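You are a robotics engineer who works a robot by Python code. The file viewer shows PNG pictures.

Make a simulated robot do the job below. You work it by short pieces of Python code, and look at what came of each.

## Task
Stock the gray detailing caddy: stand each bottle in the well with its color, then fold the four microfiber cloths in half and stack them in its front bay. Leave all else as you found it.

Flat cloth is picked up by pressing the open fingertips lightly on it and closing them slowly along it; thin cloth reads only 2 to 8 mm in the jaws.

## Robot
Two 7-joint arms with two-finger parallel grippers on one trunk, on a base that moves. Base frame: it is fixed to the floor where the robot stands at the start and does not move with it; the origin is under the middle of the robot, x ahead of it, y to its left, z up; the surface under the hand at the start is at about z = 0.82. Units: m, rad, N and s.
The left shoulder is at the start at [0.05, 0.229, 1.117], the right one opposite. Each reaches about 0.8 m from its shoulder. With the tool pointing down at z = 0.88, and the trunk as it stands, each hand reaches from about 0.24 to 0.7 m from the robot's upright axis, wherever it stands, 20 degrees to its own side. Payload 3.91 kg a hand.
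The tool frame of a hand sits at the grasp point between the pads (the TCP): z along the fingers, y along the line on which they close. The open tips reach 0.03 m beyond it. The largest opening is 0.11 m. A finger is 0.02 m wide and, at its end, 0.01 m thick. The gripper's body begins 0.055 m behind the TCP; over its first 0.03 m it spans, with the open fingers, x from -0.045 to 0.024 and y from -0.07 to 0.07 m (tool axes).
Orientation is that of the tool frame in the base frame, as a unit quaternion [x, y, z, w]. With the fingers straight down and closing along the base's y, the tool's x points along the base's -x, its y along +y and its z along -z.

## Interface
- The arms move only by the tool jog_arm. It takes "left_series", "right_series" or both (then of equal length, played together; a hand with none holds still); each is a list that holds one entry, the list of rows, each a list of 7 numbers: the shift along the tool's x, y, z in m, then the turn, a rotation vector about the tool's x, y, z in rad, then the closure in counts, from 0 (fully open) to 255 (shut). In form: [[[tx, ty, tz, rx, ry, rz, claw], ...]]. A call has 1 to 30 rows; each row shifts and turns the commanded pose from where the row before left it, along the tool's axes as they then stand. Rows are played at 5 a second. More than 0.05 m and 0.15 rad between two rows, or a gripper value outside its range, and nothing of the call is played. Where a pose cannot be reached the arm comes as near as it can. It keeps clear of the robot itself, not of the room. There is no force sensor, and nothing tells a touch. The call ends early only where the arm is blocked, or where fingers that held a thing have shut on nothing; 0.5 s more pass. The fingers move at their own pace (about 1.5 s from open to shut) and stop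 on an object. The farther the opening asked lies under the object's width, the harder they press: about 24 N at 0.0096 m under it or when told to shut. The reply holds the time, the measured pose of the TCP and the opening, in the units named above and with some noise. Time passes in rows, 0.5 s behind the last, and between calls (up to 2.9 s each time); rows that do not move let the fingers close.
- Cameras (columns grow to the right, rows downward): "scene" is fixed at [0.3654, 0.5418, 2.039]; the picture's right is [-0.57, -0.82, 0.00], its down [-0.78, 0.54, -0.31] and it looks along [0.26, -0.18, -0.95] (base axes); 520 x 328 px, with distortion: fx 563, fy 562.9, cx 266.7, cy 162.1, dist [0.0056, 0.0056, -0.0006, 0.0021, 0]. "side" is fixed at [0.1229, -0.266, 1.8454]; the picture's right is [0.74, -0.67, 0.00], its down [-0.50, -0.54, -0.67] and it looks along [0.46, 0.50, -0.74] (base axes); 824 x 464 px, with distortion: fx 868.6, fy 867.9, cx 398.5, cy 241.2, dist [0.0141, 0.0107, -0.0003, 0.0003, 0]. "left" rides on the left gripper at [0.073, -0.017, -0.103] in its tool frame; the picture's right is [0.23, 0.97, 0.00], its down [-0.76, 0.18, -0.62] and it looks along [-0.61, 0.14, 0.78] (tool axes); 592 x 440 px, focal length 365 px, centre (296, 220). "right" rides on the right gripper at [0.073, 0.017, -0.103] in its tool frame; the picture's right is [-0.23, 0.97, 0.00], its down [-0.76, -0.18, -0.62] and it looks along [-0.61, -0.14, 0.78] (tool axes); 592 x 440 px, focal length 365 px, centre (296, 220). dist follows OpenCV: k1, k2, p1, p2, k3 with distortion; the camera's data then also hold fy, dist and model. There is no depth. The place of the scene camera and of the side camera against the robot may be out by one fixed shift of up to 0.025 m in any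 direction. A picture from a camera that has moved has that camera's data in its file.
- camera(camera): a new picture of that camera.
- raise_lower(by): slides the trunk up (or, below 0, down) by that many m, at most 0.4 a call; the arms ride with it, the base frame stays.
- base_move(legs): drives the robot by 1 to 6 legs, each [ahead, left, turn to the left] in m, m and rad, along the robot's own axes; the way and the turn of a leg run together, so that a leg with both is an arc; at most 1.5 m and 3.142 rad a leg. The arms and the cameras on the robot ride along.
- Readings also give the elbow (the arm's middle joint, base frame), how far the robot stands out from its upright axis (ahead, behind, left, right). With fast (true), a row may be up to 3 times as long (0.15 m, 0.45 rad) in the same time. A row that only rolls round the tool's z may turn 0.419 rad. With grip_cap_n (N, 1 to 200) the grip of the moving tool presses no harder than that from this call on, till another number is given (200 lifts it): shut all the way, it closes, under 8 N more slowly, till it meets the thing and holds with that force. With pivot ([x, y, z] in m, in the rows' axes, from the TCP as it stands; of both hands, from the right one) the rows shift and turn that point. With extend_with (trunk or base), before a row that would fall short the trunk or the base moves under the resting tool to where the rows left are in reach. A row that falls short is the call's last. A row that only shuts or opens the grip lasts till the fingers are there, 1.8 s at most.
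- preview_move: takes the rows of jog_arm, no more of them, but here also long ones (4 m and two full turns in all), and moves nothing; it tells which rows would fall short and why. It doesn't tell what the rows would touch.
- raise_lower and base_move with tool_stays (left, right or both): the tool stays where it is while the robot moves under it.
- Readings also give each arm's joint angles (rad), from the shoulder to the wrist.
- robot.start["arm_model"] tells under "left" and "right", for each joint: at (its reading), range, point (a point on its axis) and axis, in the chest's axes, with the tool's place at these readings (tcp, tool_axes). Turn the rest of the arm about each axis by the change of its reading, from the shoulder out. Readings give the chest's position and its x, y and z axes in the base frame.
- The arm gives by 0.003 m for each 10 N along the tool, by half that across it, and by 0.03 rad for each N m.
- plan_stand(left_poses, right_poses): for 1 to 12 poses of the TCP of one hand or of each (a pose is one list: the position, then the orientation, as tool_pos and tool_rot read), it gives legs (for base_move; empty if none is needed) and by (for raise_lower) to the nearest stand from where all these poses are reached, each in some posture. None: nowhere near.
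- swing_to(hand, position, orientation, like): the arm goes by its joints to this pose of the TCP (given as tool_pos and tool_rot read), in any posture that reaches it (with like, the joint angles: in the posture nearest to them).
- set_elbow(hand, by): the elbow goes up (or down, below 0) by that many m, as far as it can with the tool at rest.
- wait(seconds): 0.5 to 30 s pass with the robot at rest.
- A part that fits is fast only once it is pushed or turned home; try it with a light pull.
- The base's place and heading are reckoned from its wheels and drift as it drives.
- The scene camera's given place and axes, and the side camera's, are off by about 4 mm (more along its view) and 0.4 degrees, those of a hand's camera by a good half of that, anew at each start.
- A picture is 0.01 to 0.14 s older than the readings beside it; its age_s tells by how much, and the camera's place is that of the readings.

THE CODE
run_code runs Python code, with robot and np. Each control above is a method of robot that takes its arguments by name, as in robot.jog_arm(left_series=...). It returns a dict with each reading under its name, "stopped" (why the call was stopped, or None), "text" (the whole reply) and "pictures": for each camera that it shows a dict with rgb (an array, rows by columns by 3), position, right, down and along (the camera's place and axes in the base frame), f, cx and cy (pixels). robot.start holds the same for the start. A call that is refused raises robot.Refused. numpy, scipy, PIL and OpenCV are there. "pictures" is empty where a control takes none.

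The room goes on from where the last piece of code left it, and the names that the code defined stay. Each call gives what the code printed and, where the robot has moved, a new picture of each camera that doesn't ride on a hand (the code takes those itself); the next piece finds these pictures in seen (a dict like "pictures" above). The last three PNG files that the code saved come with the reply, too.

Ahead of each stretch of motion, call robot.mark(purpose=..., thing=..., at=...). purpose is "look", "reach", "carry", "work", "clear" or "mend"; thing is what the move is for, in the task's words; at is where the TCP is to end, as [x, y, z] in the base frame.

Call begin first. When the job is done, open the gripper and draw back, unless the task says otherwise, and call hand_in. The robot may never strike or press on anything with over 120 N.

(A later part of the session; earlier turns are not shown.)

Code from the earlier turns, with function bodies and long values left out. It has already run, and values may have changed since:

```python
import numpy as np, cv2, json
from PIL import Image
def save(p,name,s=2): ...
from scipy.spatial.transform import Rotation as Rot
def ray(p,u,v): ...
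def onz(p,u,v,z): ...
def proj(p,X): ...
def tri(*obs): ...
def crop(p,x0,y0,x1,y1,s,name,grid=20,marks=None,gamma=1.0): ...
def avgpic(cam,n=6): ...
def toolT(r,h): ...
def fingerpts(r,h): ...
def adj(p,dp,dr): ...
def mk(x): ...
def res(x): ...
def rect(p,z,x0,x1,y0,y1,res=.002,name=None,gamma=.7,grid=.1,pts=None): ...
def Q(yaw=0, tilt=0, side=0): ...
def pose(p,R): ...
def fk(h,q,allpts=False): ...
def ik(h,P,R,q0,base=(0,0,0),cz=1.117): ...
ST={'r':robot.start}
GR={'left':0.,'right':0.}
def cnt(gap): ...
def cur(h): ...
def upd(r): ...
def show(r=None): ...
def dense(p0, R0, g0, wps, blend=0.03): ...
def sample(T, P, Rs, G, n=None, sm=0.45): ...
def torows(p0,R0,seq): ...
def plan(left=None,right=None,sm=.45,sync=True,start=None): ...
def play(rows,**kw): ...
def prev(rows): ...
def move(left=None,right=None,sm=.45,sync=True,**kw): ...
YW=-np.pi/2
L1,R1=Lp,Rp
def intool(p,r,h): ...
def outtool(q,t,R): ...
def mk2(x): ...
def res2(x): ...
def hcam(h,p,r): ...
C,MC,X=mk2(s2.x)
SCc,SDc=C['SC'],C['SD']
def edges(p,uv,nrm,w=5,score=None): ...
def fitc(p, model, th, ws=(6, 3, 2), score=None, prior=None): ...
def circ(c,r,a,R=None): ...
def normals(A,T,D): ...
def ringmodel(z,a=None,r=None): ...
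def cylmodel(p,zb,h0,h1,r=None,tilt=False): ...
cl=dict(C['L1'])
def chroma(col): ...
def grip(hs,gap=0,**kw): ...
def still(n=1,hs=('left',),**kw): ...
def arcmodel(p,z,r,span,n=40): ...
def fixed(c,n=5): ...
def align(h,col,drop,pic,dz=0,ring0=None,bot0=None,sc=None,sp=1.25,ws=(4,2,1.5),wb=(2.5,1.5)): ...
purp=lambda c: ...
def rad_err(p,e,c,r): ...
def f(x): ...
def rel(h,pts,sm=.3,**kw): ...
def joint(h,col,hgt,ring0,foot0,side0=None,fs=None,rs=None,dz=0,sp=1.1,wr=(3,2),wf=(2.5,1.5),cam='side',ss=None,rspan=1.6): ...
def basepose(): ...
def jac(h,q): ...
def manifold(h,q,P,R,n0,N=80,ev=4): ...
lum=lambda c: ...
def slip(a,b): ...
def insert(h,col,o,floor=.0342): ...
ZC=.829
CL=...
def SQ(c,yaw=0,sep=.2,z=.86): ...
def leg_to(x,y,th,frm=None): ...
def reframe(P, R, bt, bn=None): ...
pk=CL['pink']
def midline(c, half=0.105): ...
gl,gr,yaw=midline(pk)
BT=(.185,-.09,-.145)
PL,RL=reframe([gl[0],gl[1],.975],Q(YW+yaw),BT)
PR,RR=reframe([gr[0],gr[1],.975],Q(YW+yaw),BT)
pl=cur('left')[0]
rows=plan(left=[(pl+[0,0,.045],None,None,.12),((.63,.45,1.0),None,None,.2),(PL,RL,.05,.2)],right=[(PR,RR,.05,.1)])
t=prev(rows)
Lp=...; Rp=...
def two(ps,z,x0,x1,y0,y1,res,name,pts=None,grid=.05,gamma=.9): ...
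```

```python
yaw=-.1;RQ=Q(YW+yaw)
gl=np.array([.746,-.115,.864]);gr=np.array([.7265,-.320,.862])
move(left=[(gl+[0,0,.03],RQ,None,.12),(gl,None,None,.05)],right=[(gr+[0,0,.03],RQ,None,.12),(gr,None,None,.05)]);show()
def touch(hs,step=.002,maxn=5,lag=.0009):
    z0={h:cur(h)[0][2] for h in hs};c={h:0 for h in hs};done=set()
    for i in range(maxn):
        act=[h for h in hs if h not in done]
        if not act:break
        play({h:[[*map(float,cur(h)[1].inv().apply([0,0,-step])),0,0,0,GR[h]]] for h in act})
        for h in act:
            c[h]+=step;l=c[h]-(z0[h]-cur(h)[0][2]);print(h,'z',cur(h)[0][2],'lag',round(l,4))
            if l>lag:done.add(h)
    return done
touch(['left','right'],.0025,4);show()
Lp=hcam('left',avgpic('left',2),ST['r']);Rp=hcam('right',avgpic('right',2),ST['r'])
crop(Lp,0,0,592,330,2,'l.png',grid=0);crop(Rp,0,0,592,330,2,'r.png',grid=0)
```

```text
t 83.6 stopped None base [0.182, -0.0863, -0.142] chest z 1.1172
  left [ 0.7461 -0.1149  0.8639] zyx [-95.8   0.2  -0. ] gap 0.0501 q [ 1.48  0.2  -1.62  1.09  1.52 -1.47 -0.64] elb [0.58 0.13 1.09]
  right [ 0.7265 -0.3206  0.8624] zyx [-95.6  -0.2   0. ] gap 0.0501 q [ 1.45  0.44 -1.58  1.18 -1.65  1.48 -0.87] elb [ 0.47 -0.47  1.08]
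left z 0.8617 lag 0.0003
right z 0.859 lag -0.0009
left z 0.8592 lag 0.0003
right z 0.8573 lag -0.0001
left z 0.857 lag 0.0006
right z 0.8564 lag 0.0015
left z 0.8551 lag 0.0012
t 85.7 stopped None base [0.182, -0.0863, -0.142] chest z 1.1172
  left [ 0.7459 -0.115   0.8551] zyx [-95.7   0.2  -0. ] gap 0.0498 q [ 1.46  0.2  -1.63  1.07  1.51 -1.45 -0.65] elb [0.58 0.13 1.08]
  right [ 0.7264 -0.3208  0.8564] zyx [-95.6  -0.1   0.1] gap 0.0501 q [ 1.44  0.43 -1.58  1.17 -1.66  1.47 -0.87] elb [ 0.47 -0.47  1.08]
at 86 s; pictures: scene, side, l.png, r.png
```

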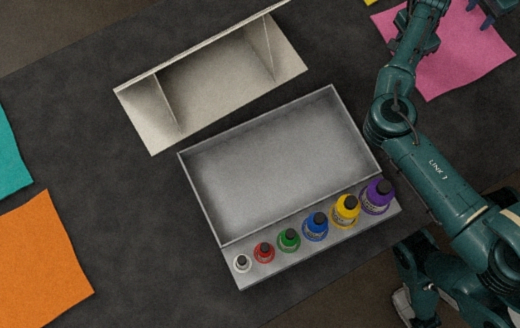

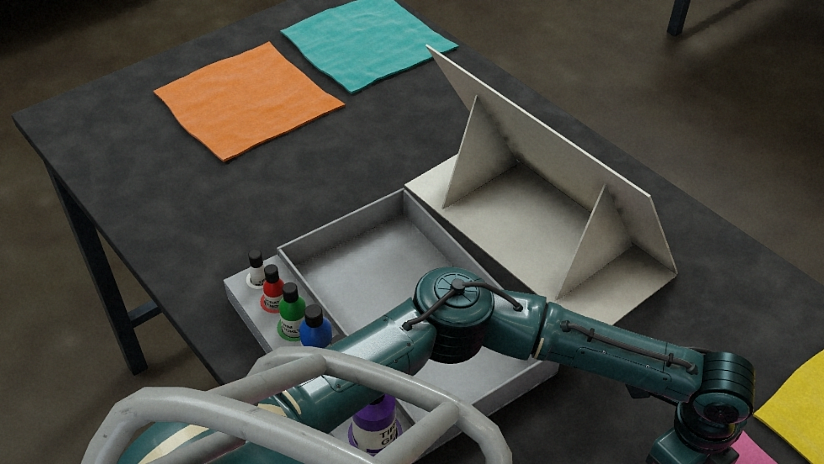

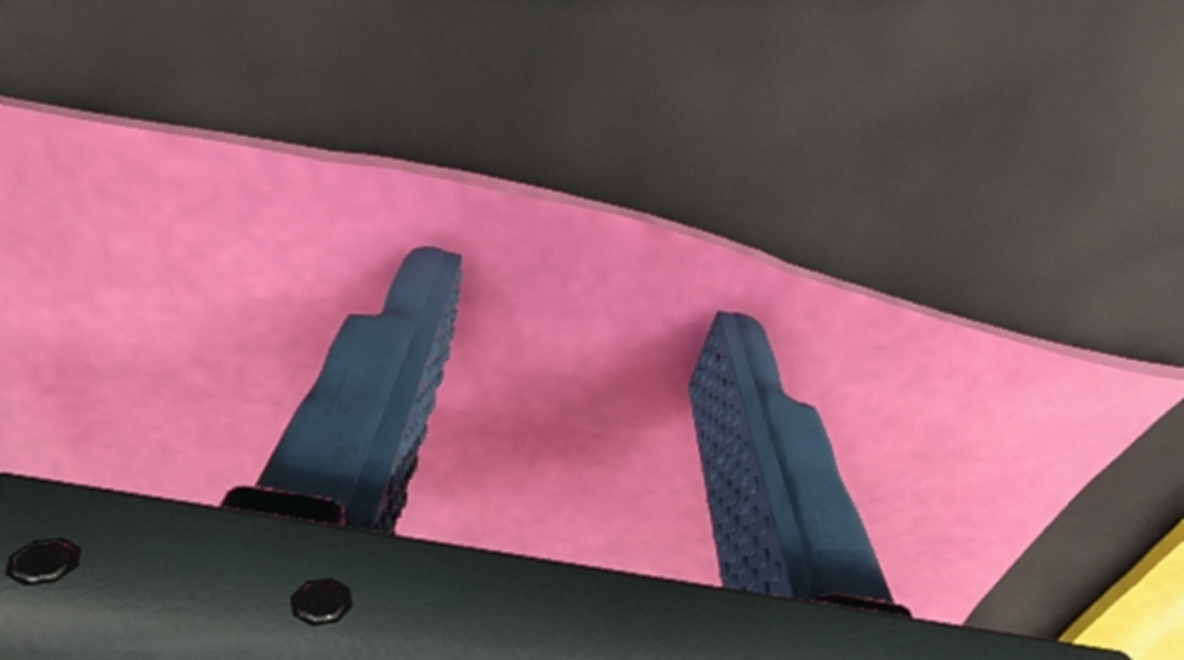

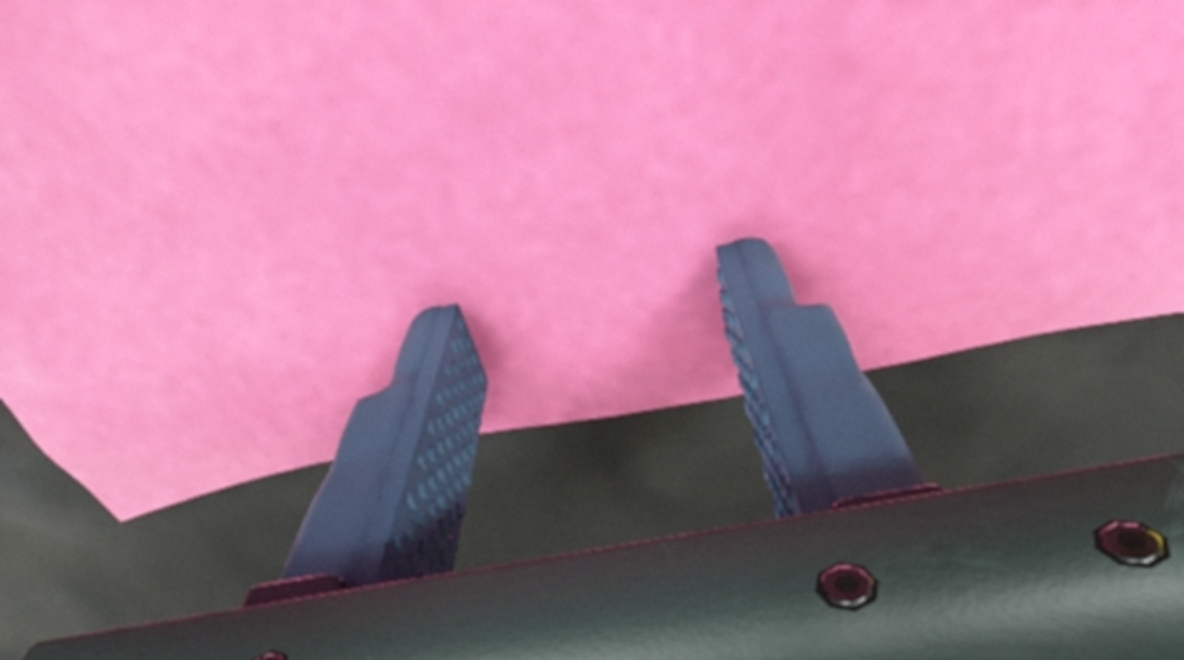

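```python
robot.mark(purpose='work',thing='pink cloth',at=[.746,-.115,.855])
def pinch(hs,dz=None,step=.006,**kw):
    rows={}
    g0=max(GR[h] for h in hs);n=int(np.ceil((255-g0)/255*.11/step))
    for h in hs:
        rows[h]=[[0,0,(dz or {}).get(h,0) if i==0 else 0,0,0,0,float(round(GR[h]+(255-GR[h])*(i+1)/n))] for i in range(n)]
    return play(rows,**kw)
def hands(nm='h.png',y1=330,s=1.35):
    Lp=hcam('left',avgpic('left',2),ST['r']);Rp=hcam('right',avgpic('right',2),ST['r'])
    a=crop(Lp,0,0,592,y1,s,None,grid=40);b=crop(Rp,0,0,592,y1,s,None,grid=40)
    I=Image.new('RGB',(a.width*2+10,a.height));I.paste(a,(0,0));I.paste(b,(a.width+10,0));I.save(nm);return Lp,Rp
pinch(['left','right'],{'left':.0008});show();Lp,Rp=hands()
```

```text
t 90.0 stopped None base [0.182, -0.0863, -0.142] chest z 1.1172
  left [ 0.7454 -0.1152  0.8546] zyx [-95.8   0.1   0.1] gap 0.0108 q [ 1.46  0.2  -1.62  1.08  1.51 -1.45 -0.64] elb [0.57 0.13 1.08]
  right [ 0.7266 -0.3198  0.8566] zyx [-95.6   0.1   0.2] gap 0.009 q [ 1.44  0.43 -1.58  1.18 -1.66  1.46 -0.87] elb [ 0.47 -0.47  1.08]
at 90 s; pictures: scene, side, h.png
```

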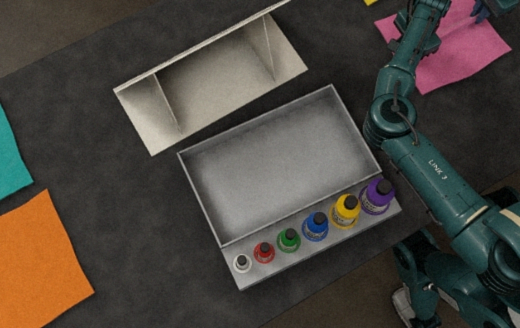

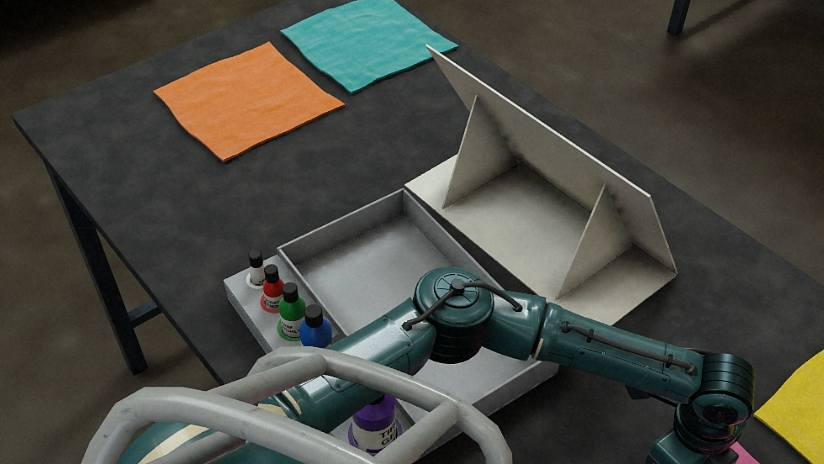

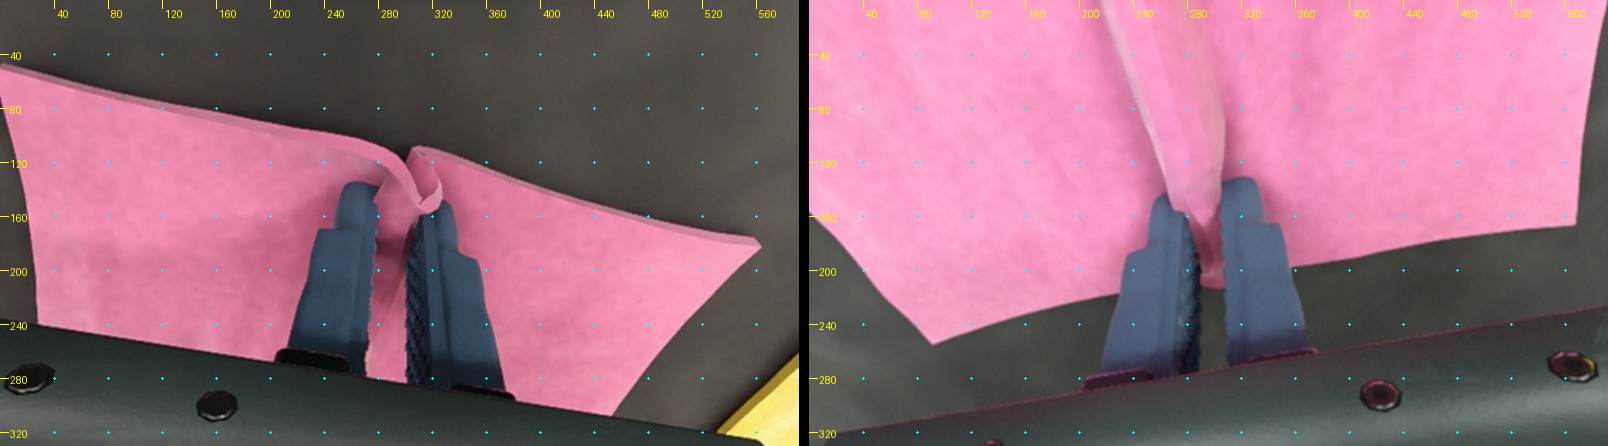

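```python
def both(pts,sm=.45,**kw):
    W={}
    for h in('left','right'):
        p,R=cur(h);W[h]=[(p+np.array(d[0]),None,(d[2] if len(d)>2 else None),d[1]) for d in pts]
    return move(**W,sm=sm,**kw)
robot.mark(purpose='work',thing='pink cloth',at=[.746,-.115,1.04])
both([((0,0,.02),.05),((0,0,.185),.12)]);show();Lp,Rp=hands()
S=fixed('scene',3);crop(S,320,0,520,130,6,'a.png')
```

```text
t 93.0 stopped None base [0.182, -0.0863, -0.142] chest z 1.1153
  left [ 0.7465 -0.1151  1.0377] zyx [-95.9  -0.2   0. ] gap 0.0105 q [ 1.74  0.18 -1.48  1.03  1.66 -1.76 -0.66] elb [0.57 0.12 1.17]
  right [ 0.7273 -0.32    1.0396] zyx [-95.6  -0.3   0.2] gap 0.0084 q [ 1.73  0.4  -1.47  1.12 -1.52  1.79 -0.88] elb [ 0.47 -0.46  1.16]
at 93 s; pictures: scene, side, h.png, a.png
```

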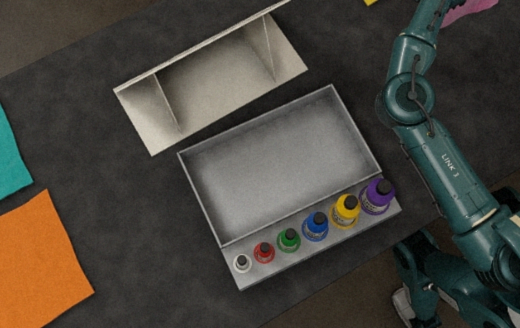

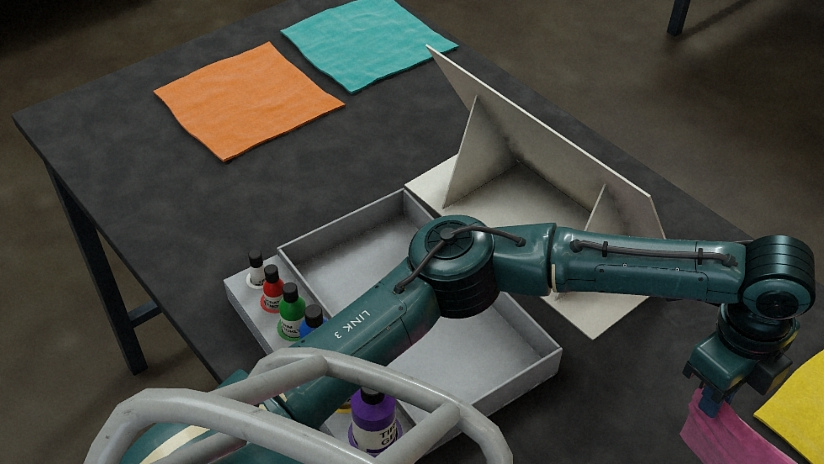

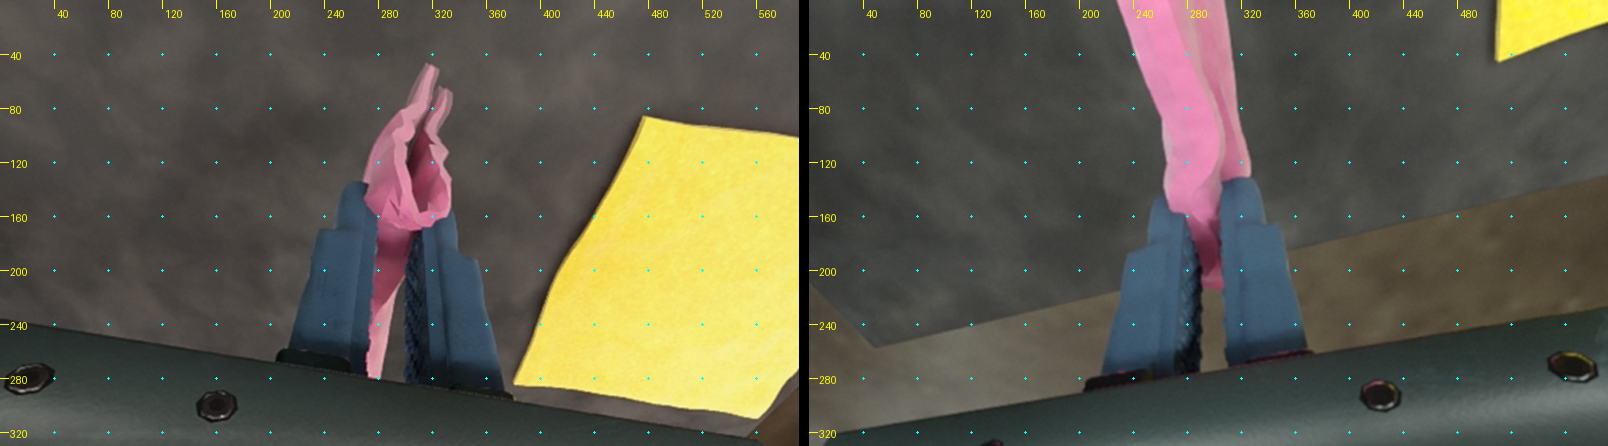

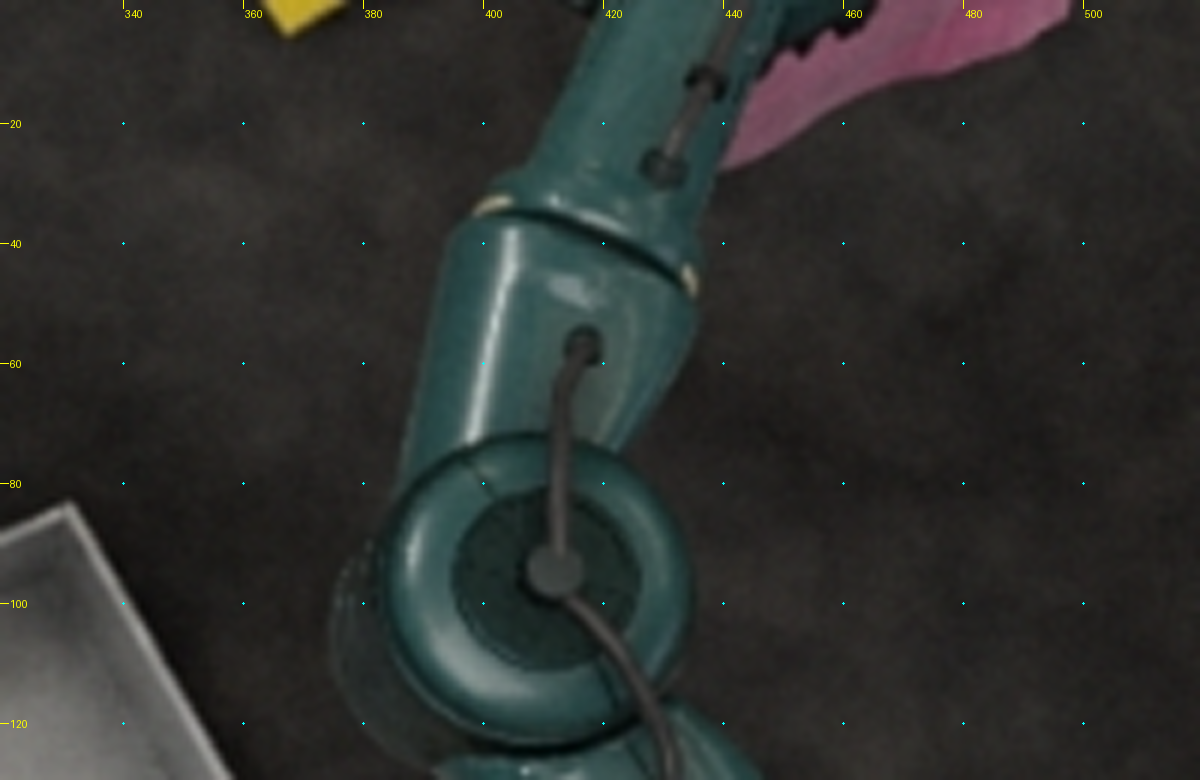

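```python
S=fixed('side',3);print(tri((Lp,318,47),(S,680,434)))
BC=np.array([.6746,.2965,0]);BY=-.143;U=np.array([np.cos(BY),np.sin(BY),0]);V=np.array([-np.sin(BY),np.cos(BY),0])
ZF=.831
def pair(c,yaw,sep,z=None):
    v=np.array([-np.sin(yaw),np.cos(yaw),0]);c=np.array(c,float)
    if z is not None:c[2]=z
    return c+v*sep/2,c-v*sep/2
def sepnow(): return np.linalg.norm((cur('left')[0]-cur('right')[0])[:2])
def pairmove(wps,sep=None,sm=.45,dry=False,**kw):
    # wps: (centre xyz, yaw, speed, gap, roll about the fold line)
    sep=sep or sepnow();W={'left':[],'right':[]}
    for w in wps:
        w=list(w)+[None]*(5-len(w));a,b=pair(w[0],w[1],sep);R=Rot.from_euler('z',w[1])*Rot.from_euler('y',w[4] or 0)*Q(YW)
        W['left'].append((a,R,w[3],w[2]));W['right'].append((b,R,w[3],w[2]))
    D={h:dense(*cur(h),GR[h],W[h]) for h in W};T=np.r_[0,np.cumsum(np.maximum(np.diff(D['left'][0]),np.diff(D['right'][0])))]
    rows={h:torows(D[h][1][0],D[h][2][0],sample(T,*D[h][1:],sm=sm)) for h in W}
    t=prev(rows)
    if dry or not t.startswith('every'): print(t);return None
    return play(rows,**kw)
BB=BC-.5*U;BB=(BB[0],BB[1]-.02,BY);print(BB)
robot.mark(purpose='carry',thing='pink cloth',at=[*map(float,(BC+.06*U+.103*V)[:2]),.875])
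c,_=reframe(BC-.07*U+[0,0,1.05],Q(),BB);print(c)
r=pairmove([(c,basepose()[2],.15)])
if r is not None:
    r=upd(robot.base_move(legs=[leg_to(*BB)]));show();Lp,Rp=hands()
    S=fixed('side',3);crop(S,220,150,600,464,3.5,'a.png',gamma=.8);Sc=fixed('scene',3);crop(Sc,150,60,430,310,4.5,'b.png',gamma=.8)
```

```text
(array([ 0.7587, -0.0935,  0.8984]), [0.0017, 0.0017])
(np.float64(0.17970354423599638), np.float64(0.3477565651166797), -0.143)
[ 0.6077 -0.1272  1.05  ]
t 99.8 stopped None base [0.1816, 0.3449, -0.15] chest z 1.1159
  left [0.6201 0.4054 1.0502] zyx [-97.9   0.2   0.2] gap 0.0105 q [ 1.76  0.62 -1.41  1.81  1.79 -1.8  -0.33] elb [0.55 0.69 1.17]
  right [0.5915 0.2025 1.0499] zyx [-98.3  -0.1  -0.1] gap 0.0063 q [ 1.81  0.49 -1.47  1.75 -1.32  1.74 -0.29] elb [ 0.45 -0.06  1.18]
at 100 s; pictures: scene, side, h.png, a.png, b.png
```

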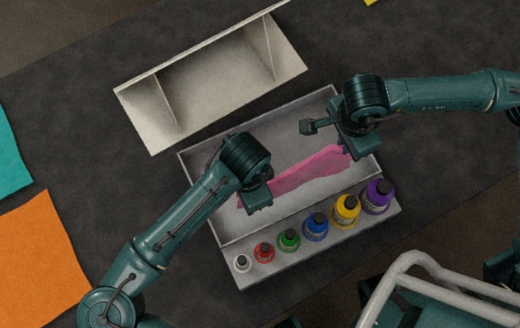

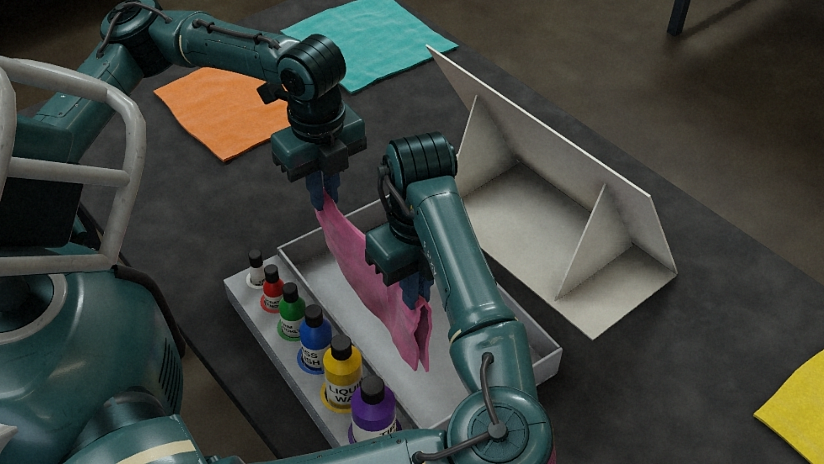

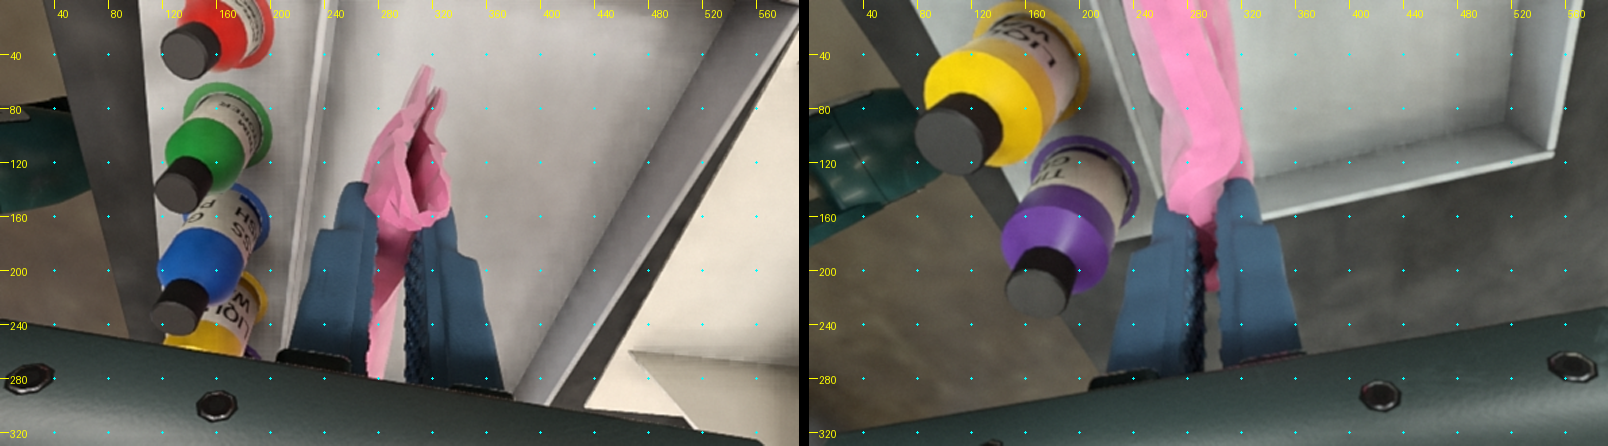

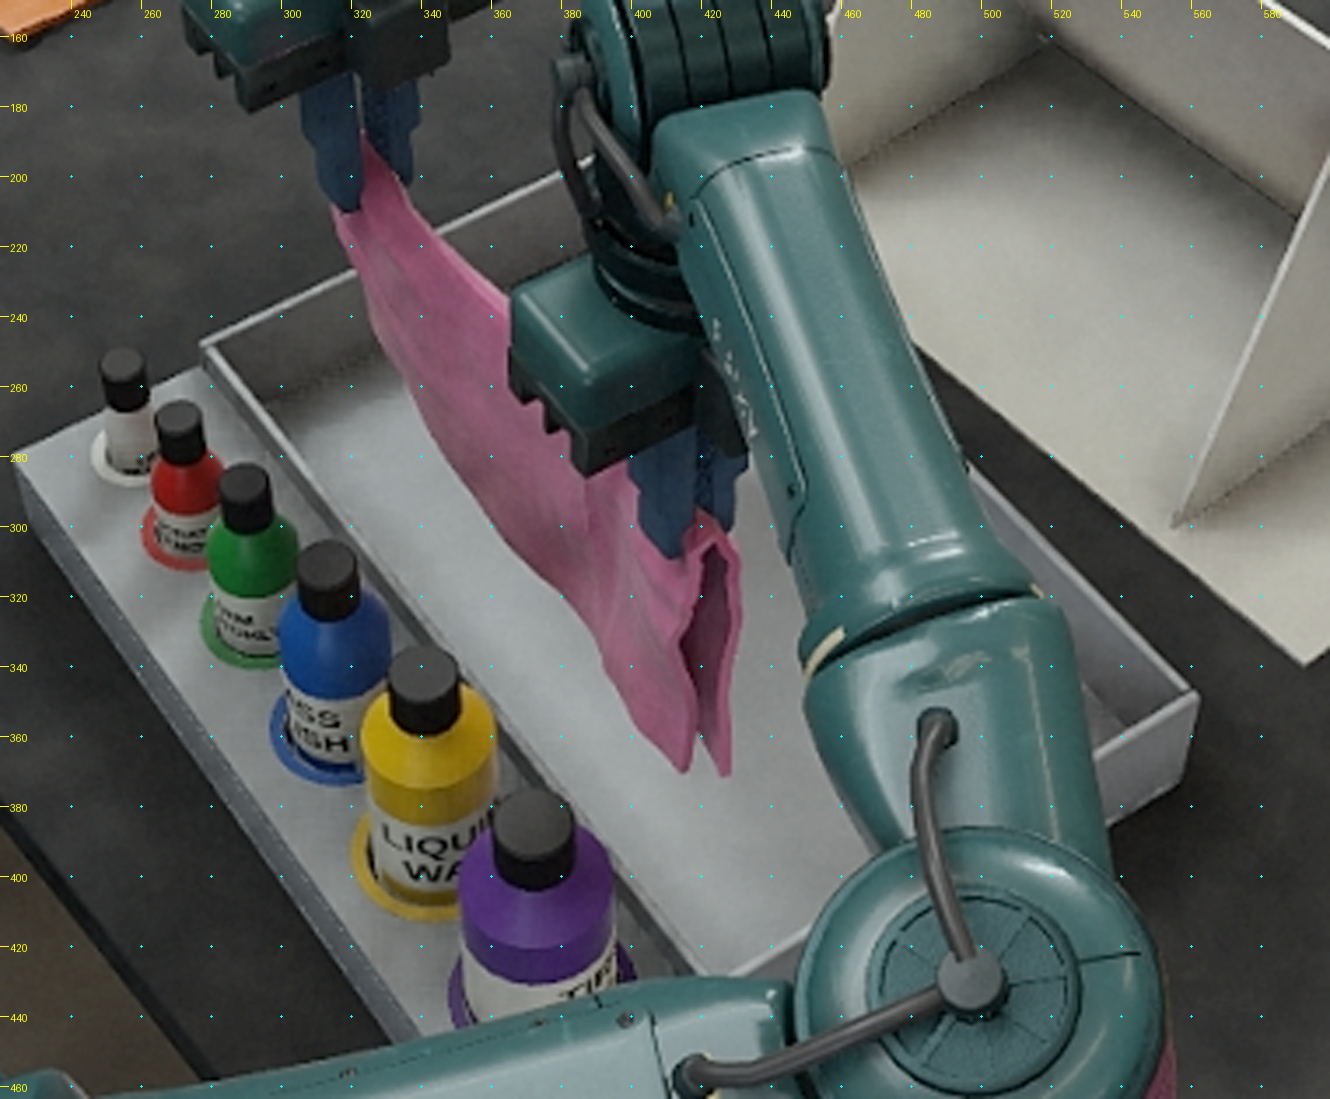

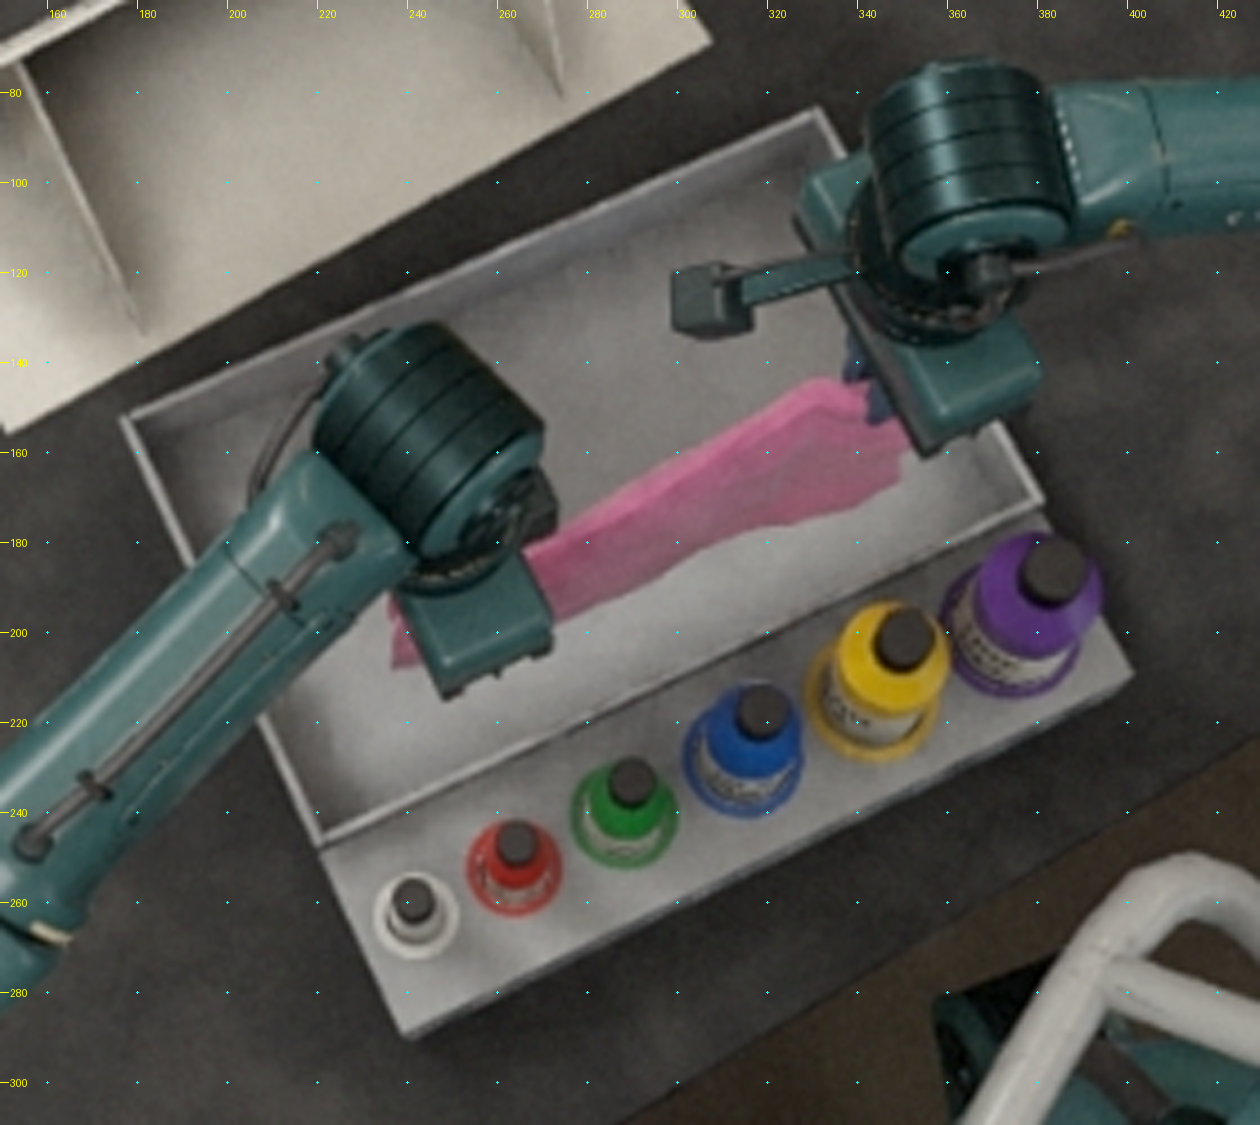

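```python
def B_(u,z,v=0): return BC+u*U+v*V+[0,0,z]
r=pairmove([(B_(-.078,.995),BY,.1),(B_(-.03,.957),BY,.08,None,.08),(B_(.066,.877),BY,.07,None,.26)]);show()
def look(box=(220,130,600,464)):
    global S,Sc,Lp,Rp
    Lp,Rp=hands();S=fixed('side',3);Sc=fixed('scene',3)
    crop(S,*box,3.3,'a.png',gamma=.8);crop(Sc,150,60,430,310,4.2,'b.png',gamma=.8)
look()
```

```text
t 104.2 stopped None base [0.1817, 0.3451, -0.15] chest z 1.1157
  left [0.7543 0.3878 0.8765] zyx [-98.4   0.1 -14.8] gap 0.0105 q [ 1.47  0.24 -1.56  0.87  1.65 -1.7  -0.94] elb [0.57 0.57 1.08]
  right [0.7251 0.1861 0.8772] zyx [-98.1   0.2 -14.8] gap 0.0051 q [ 1.49  0.12 -1.62  0.77 -1.43  1.68 -0.92] elb [0.5  0.05 1.09]
at 104 s; pictures: scene, side, h.png, a.png, b.png
```

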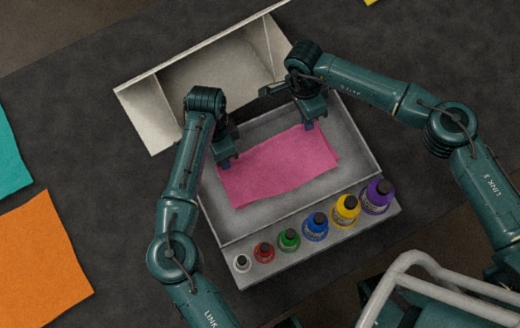

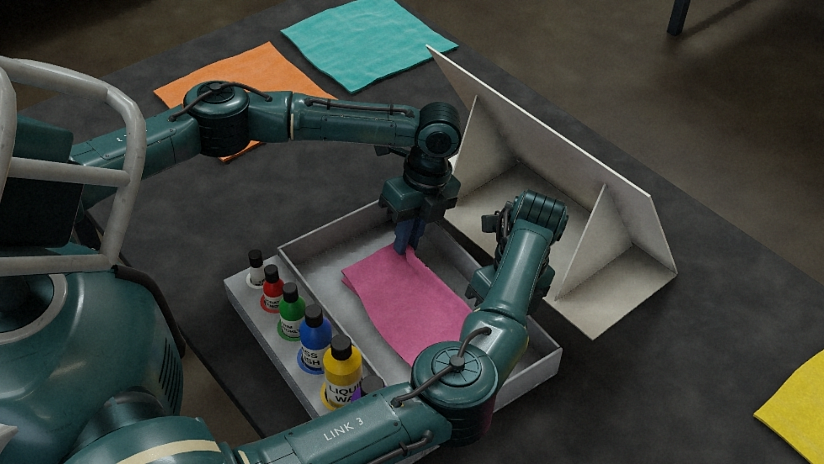

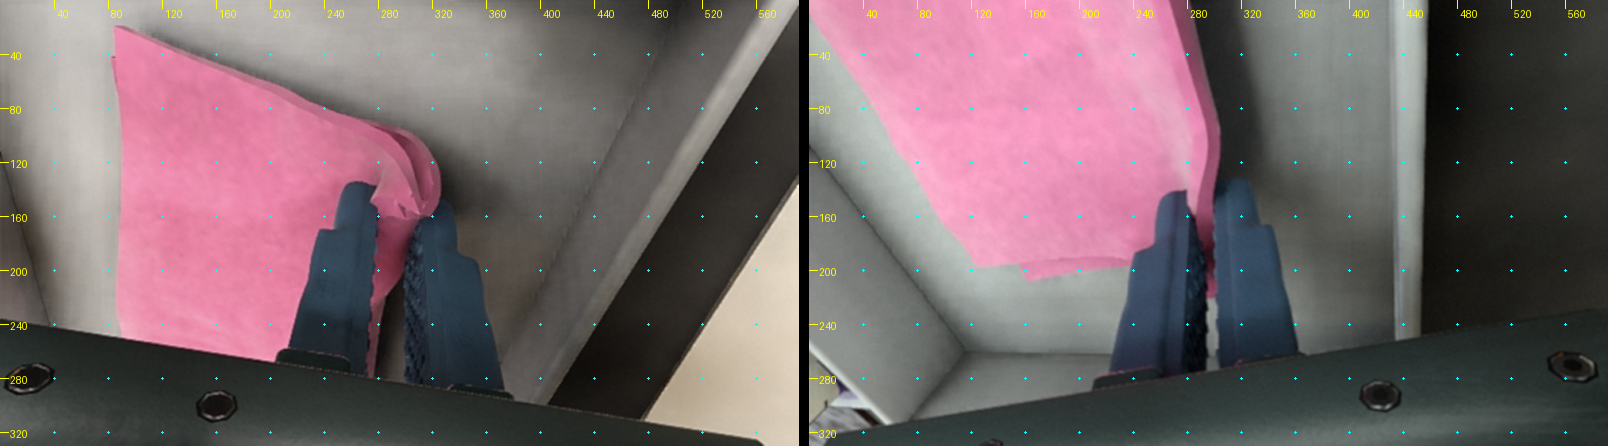

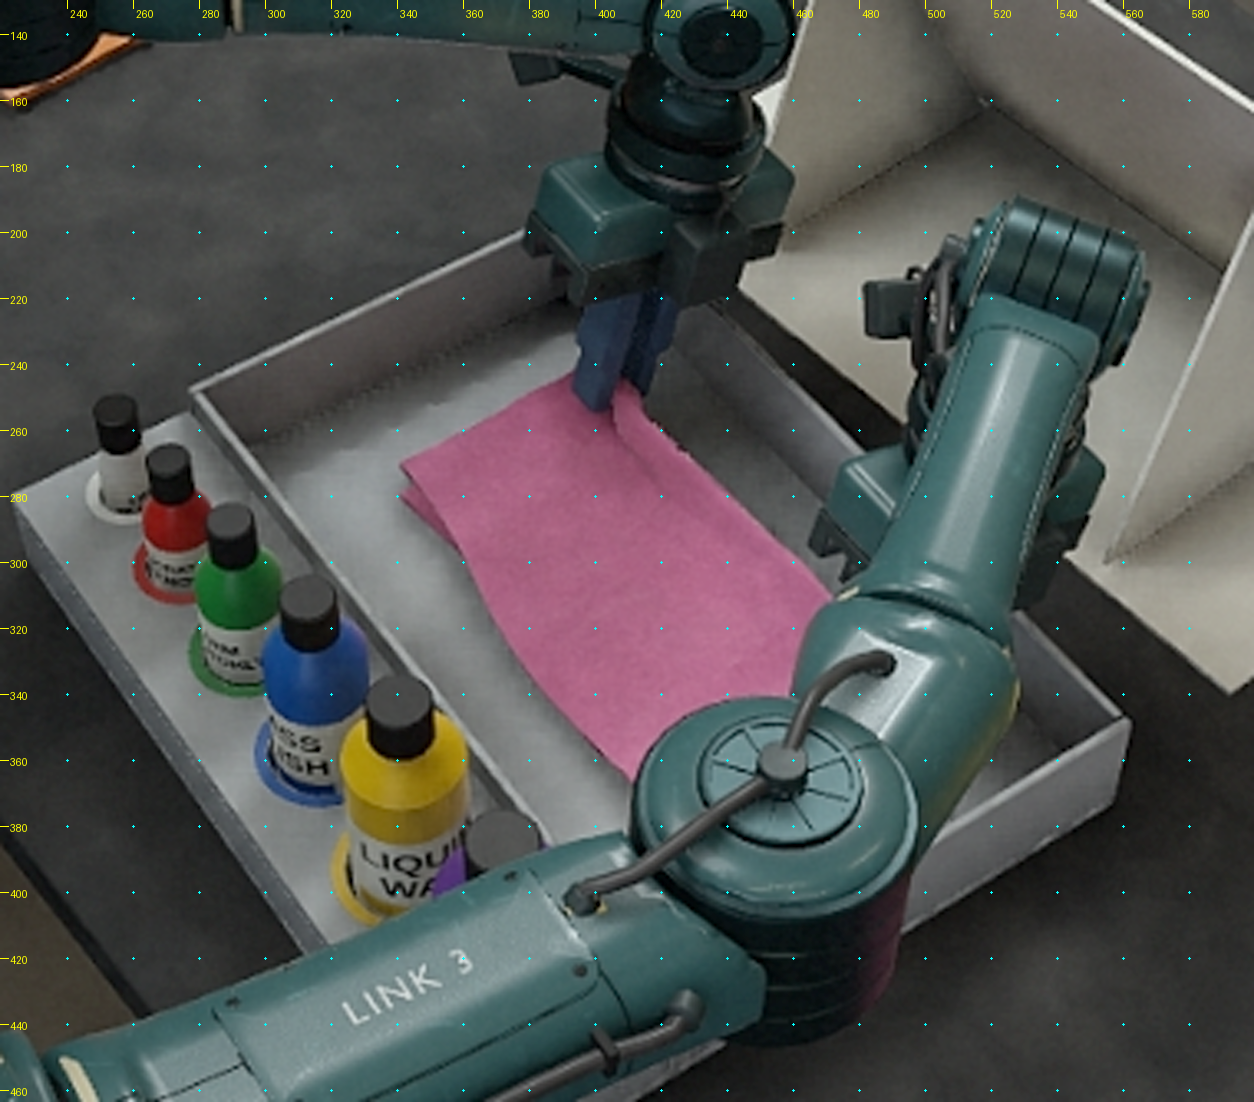

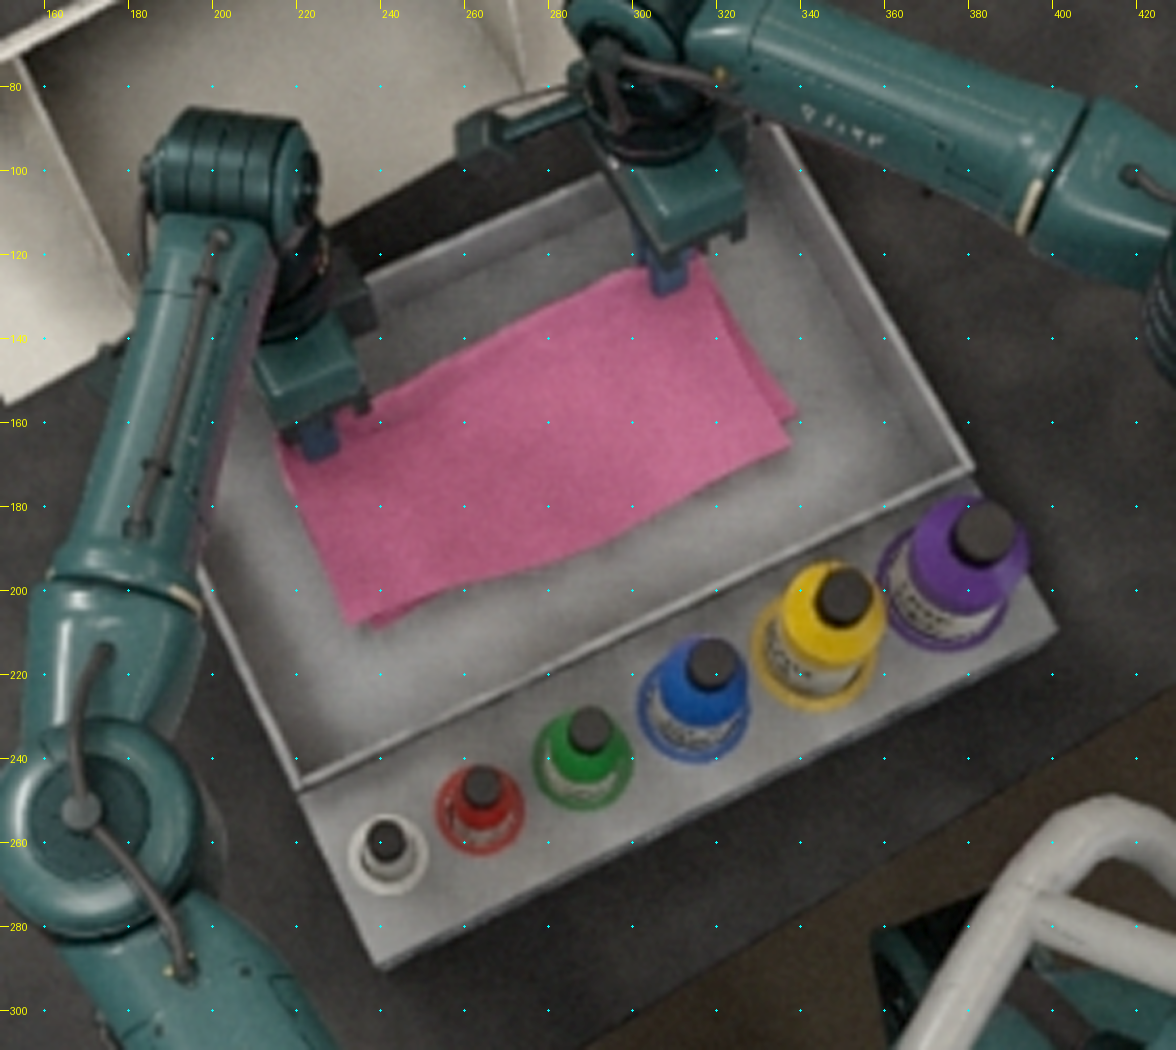

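```python
robot.mark(purpose='clear',thing='pink cloth',at=[.76,.387,.96])
grip(['left','right'],.028);show();L_a,R_a=hands('i.png')
sep=sepnow()
r=pairmove([(B_(.078,.905),BY,.06,None,.2),(B_(.075,.975),BY,.12,.05,0)]);show()
Lp,Rp=hands();S=fixed('side',3);Sc=fixed('scene',3);crop(Sc,150,60,430,310,4.2,'b.png',gamma=.8)
```

```text
t 105.0 stopped None base [0.1817, 0.345, -0.15] chest z 1.1157
  left [0.7545 0.3888 0.8765] zyx [-98.4   0.1 -14.7] gap 0.0285 q [ 1.47  0.25 -1.56  0.87  1.65 -1.7  -0.94] elb [0.57 0.58 1.08]
  right [0.7251 0.1861 0.8772] zyx [-98.1  -0.1 -14.8] gap 0.0282 q [ 1.49  0.12 -1.62  0.77 -1.43  1.68 -0.92] elb [0.5  0.05 1.09]
t 107.1 stopped None base [0.1817, 0.3451, -0.15] chest z 1.1158
  left [0.7637 0.387  0.9754] zyx [-98.   -0.1  -0.1] gap 0.0486 q [ 1.64  0.38 -1.52  1.16  1.6  -1.66 -0.78] elb [0.57 0.62 1.14]
  right [0.7344 0.1843 0.9757] zyx [-98.4   0.1  -0.3] gap 0.0486 q [ 1.67  0.26 -1.58  1.08 -1.49  1.63 -0.74] elb [0.49 0.01 1.15]
at 107 s; pictures: scene, side, i.png, h.png, b.png
```

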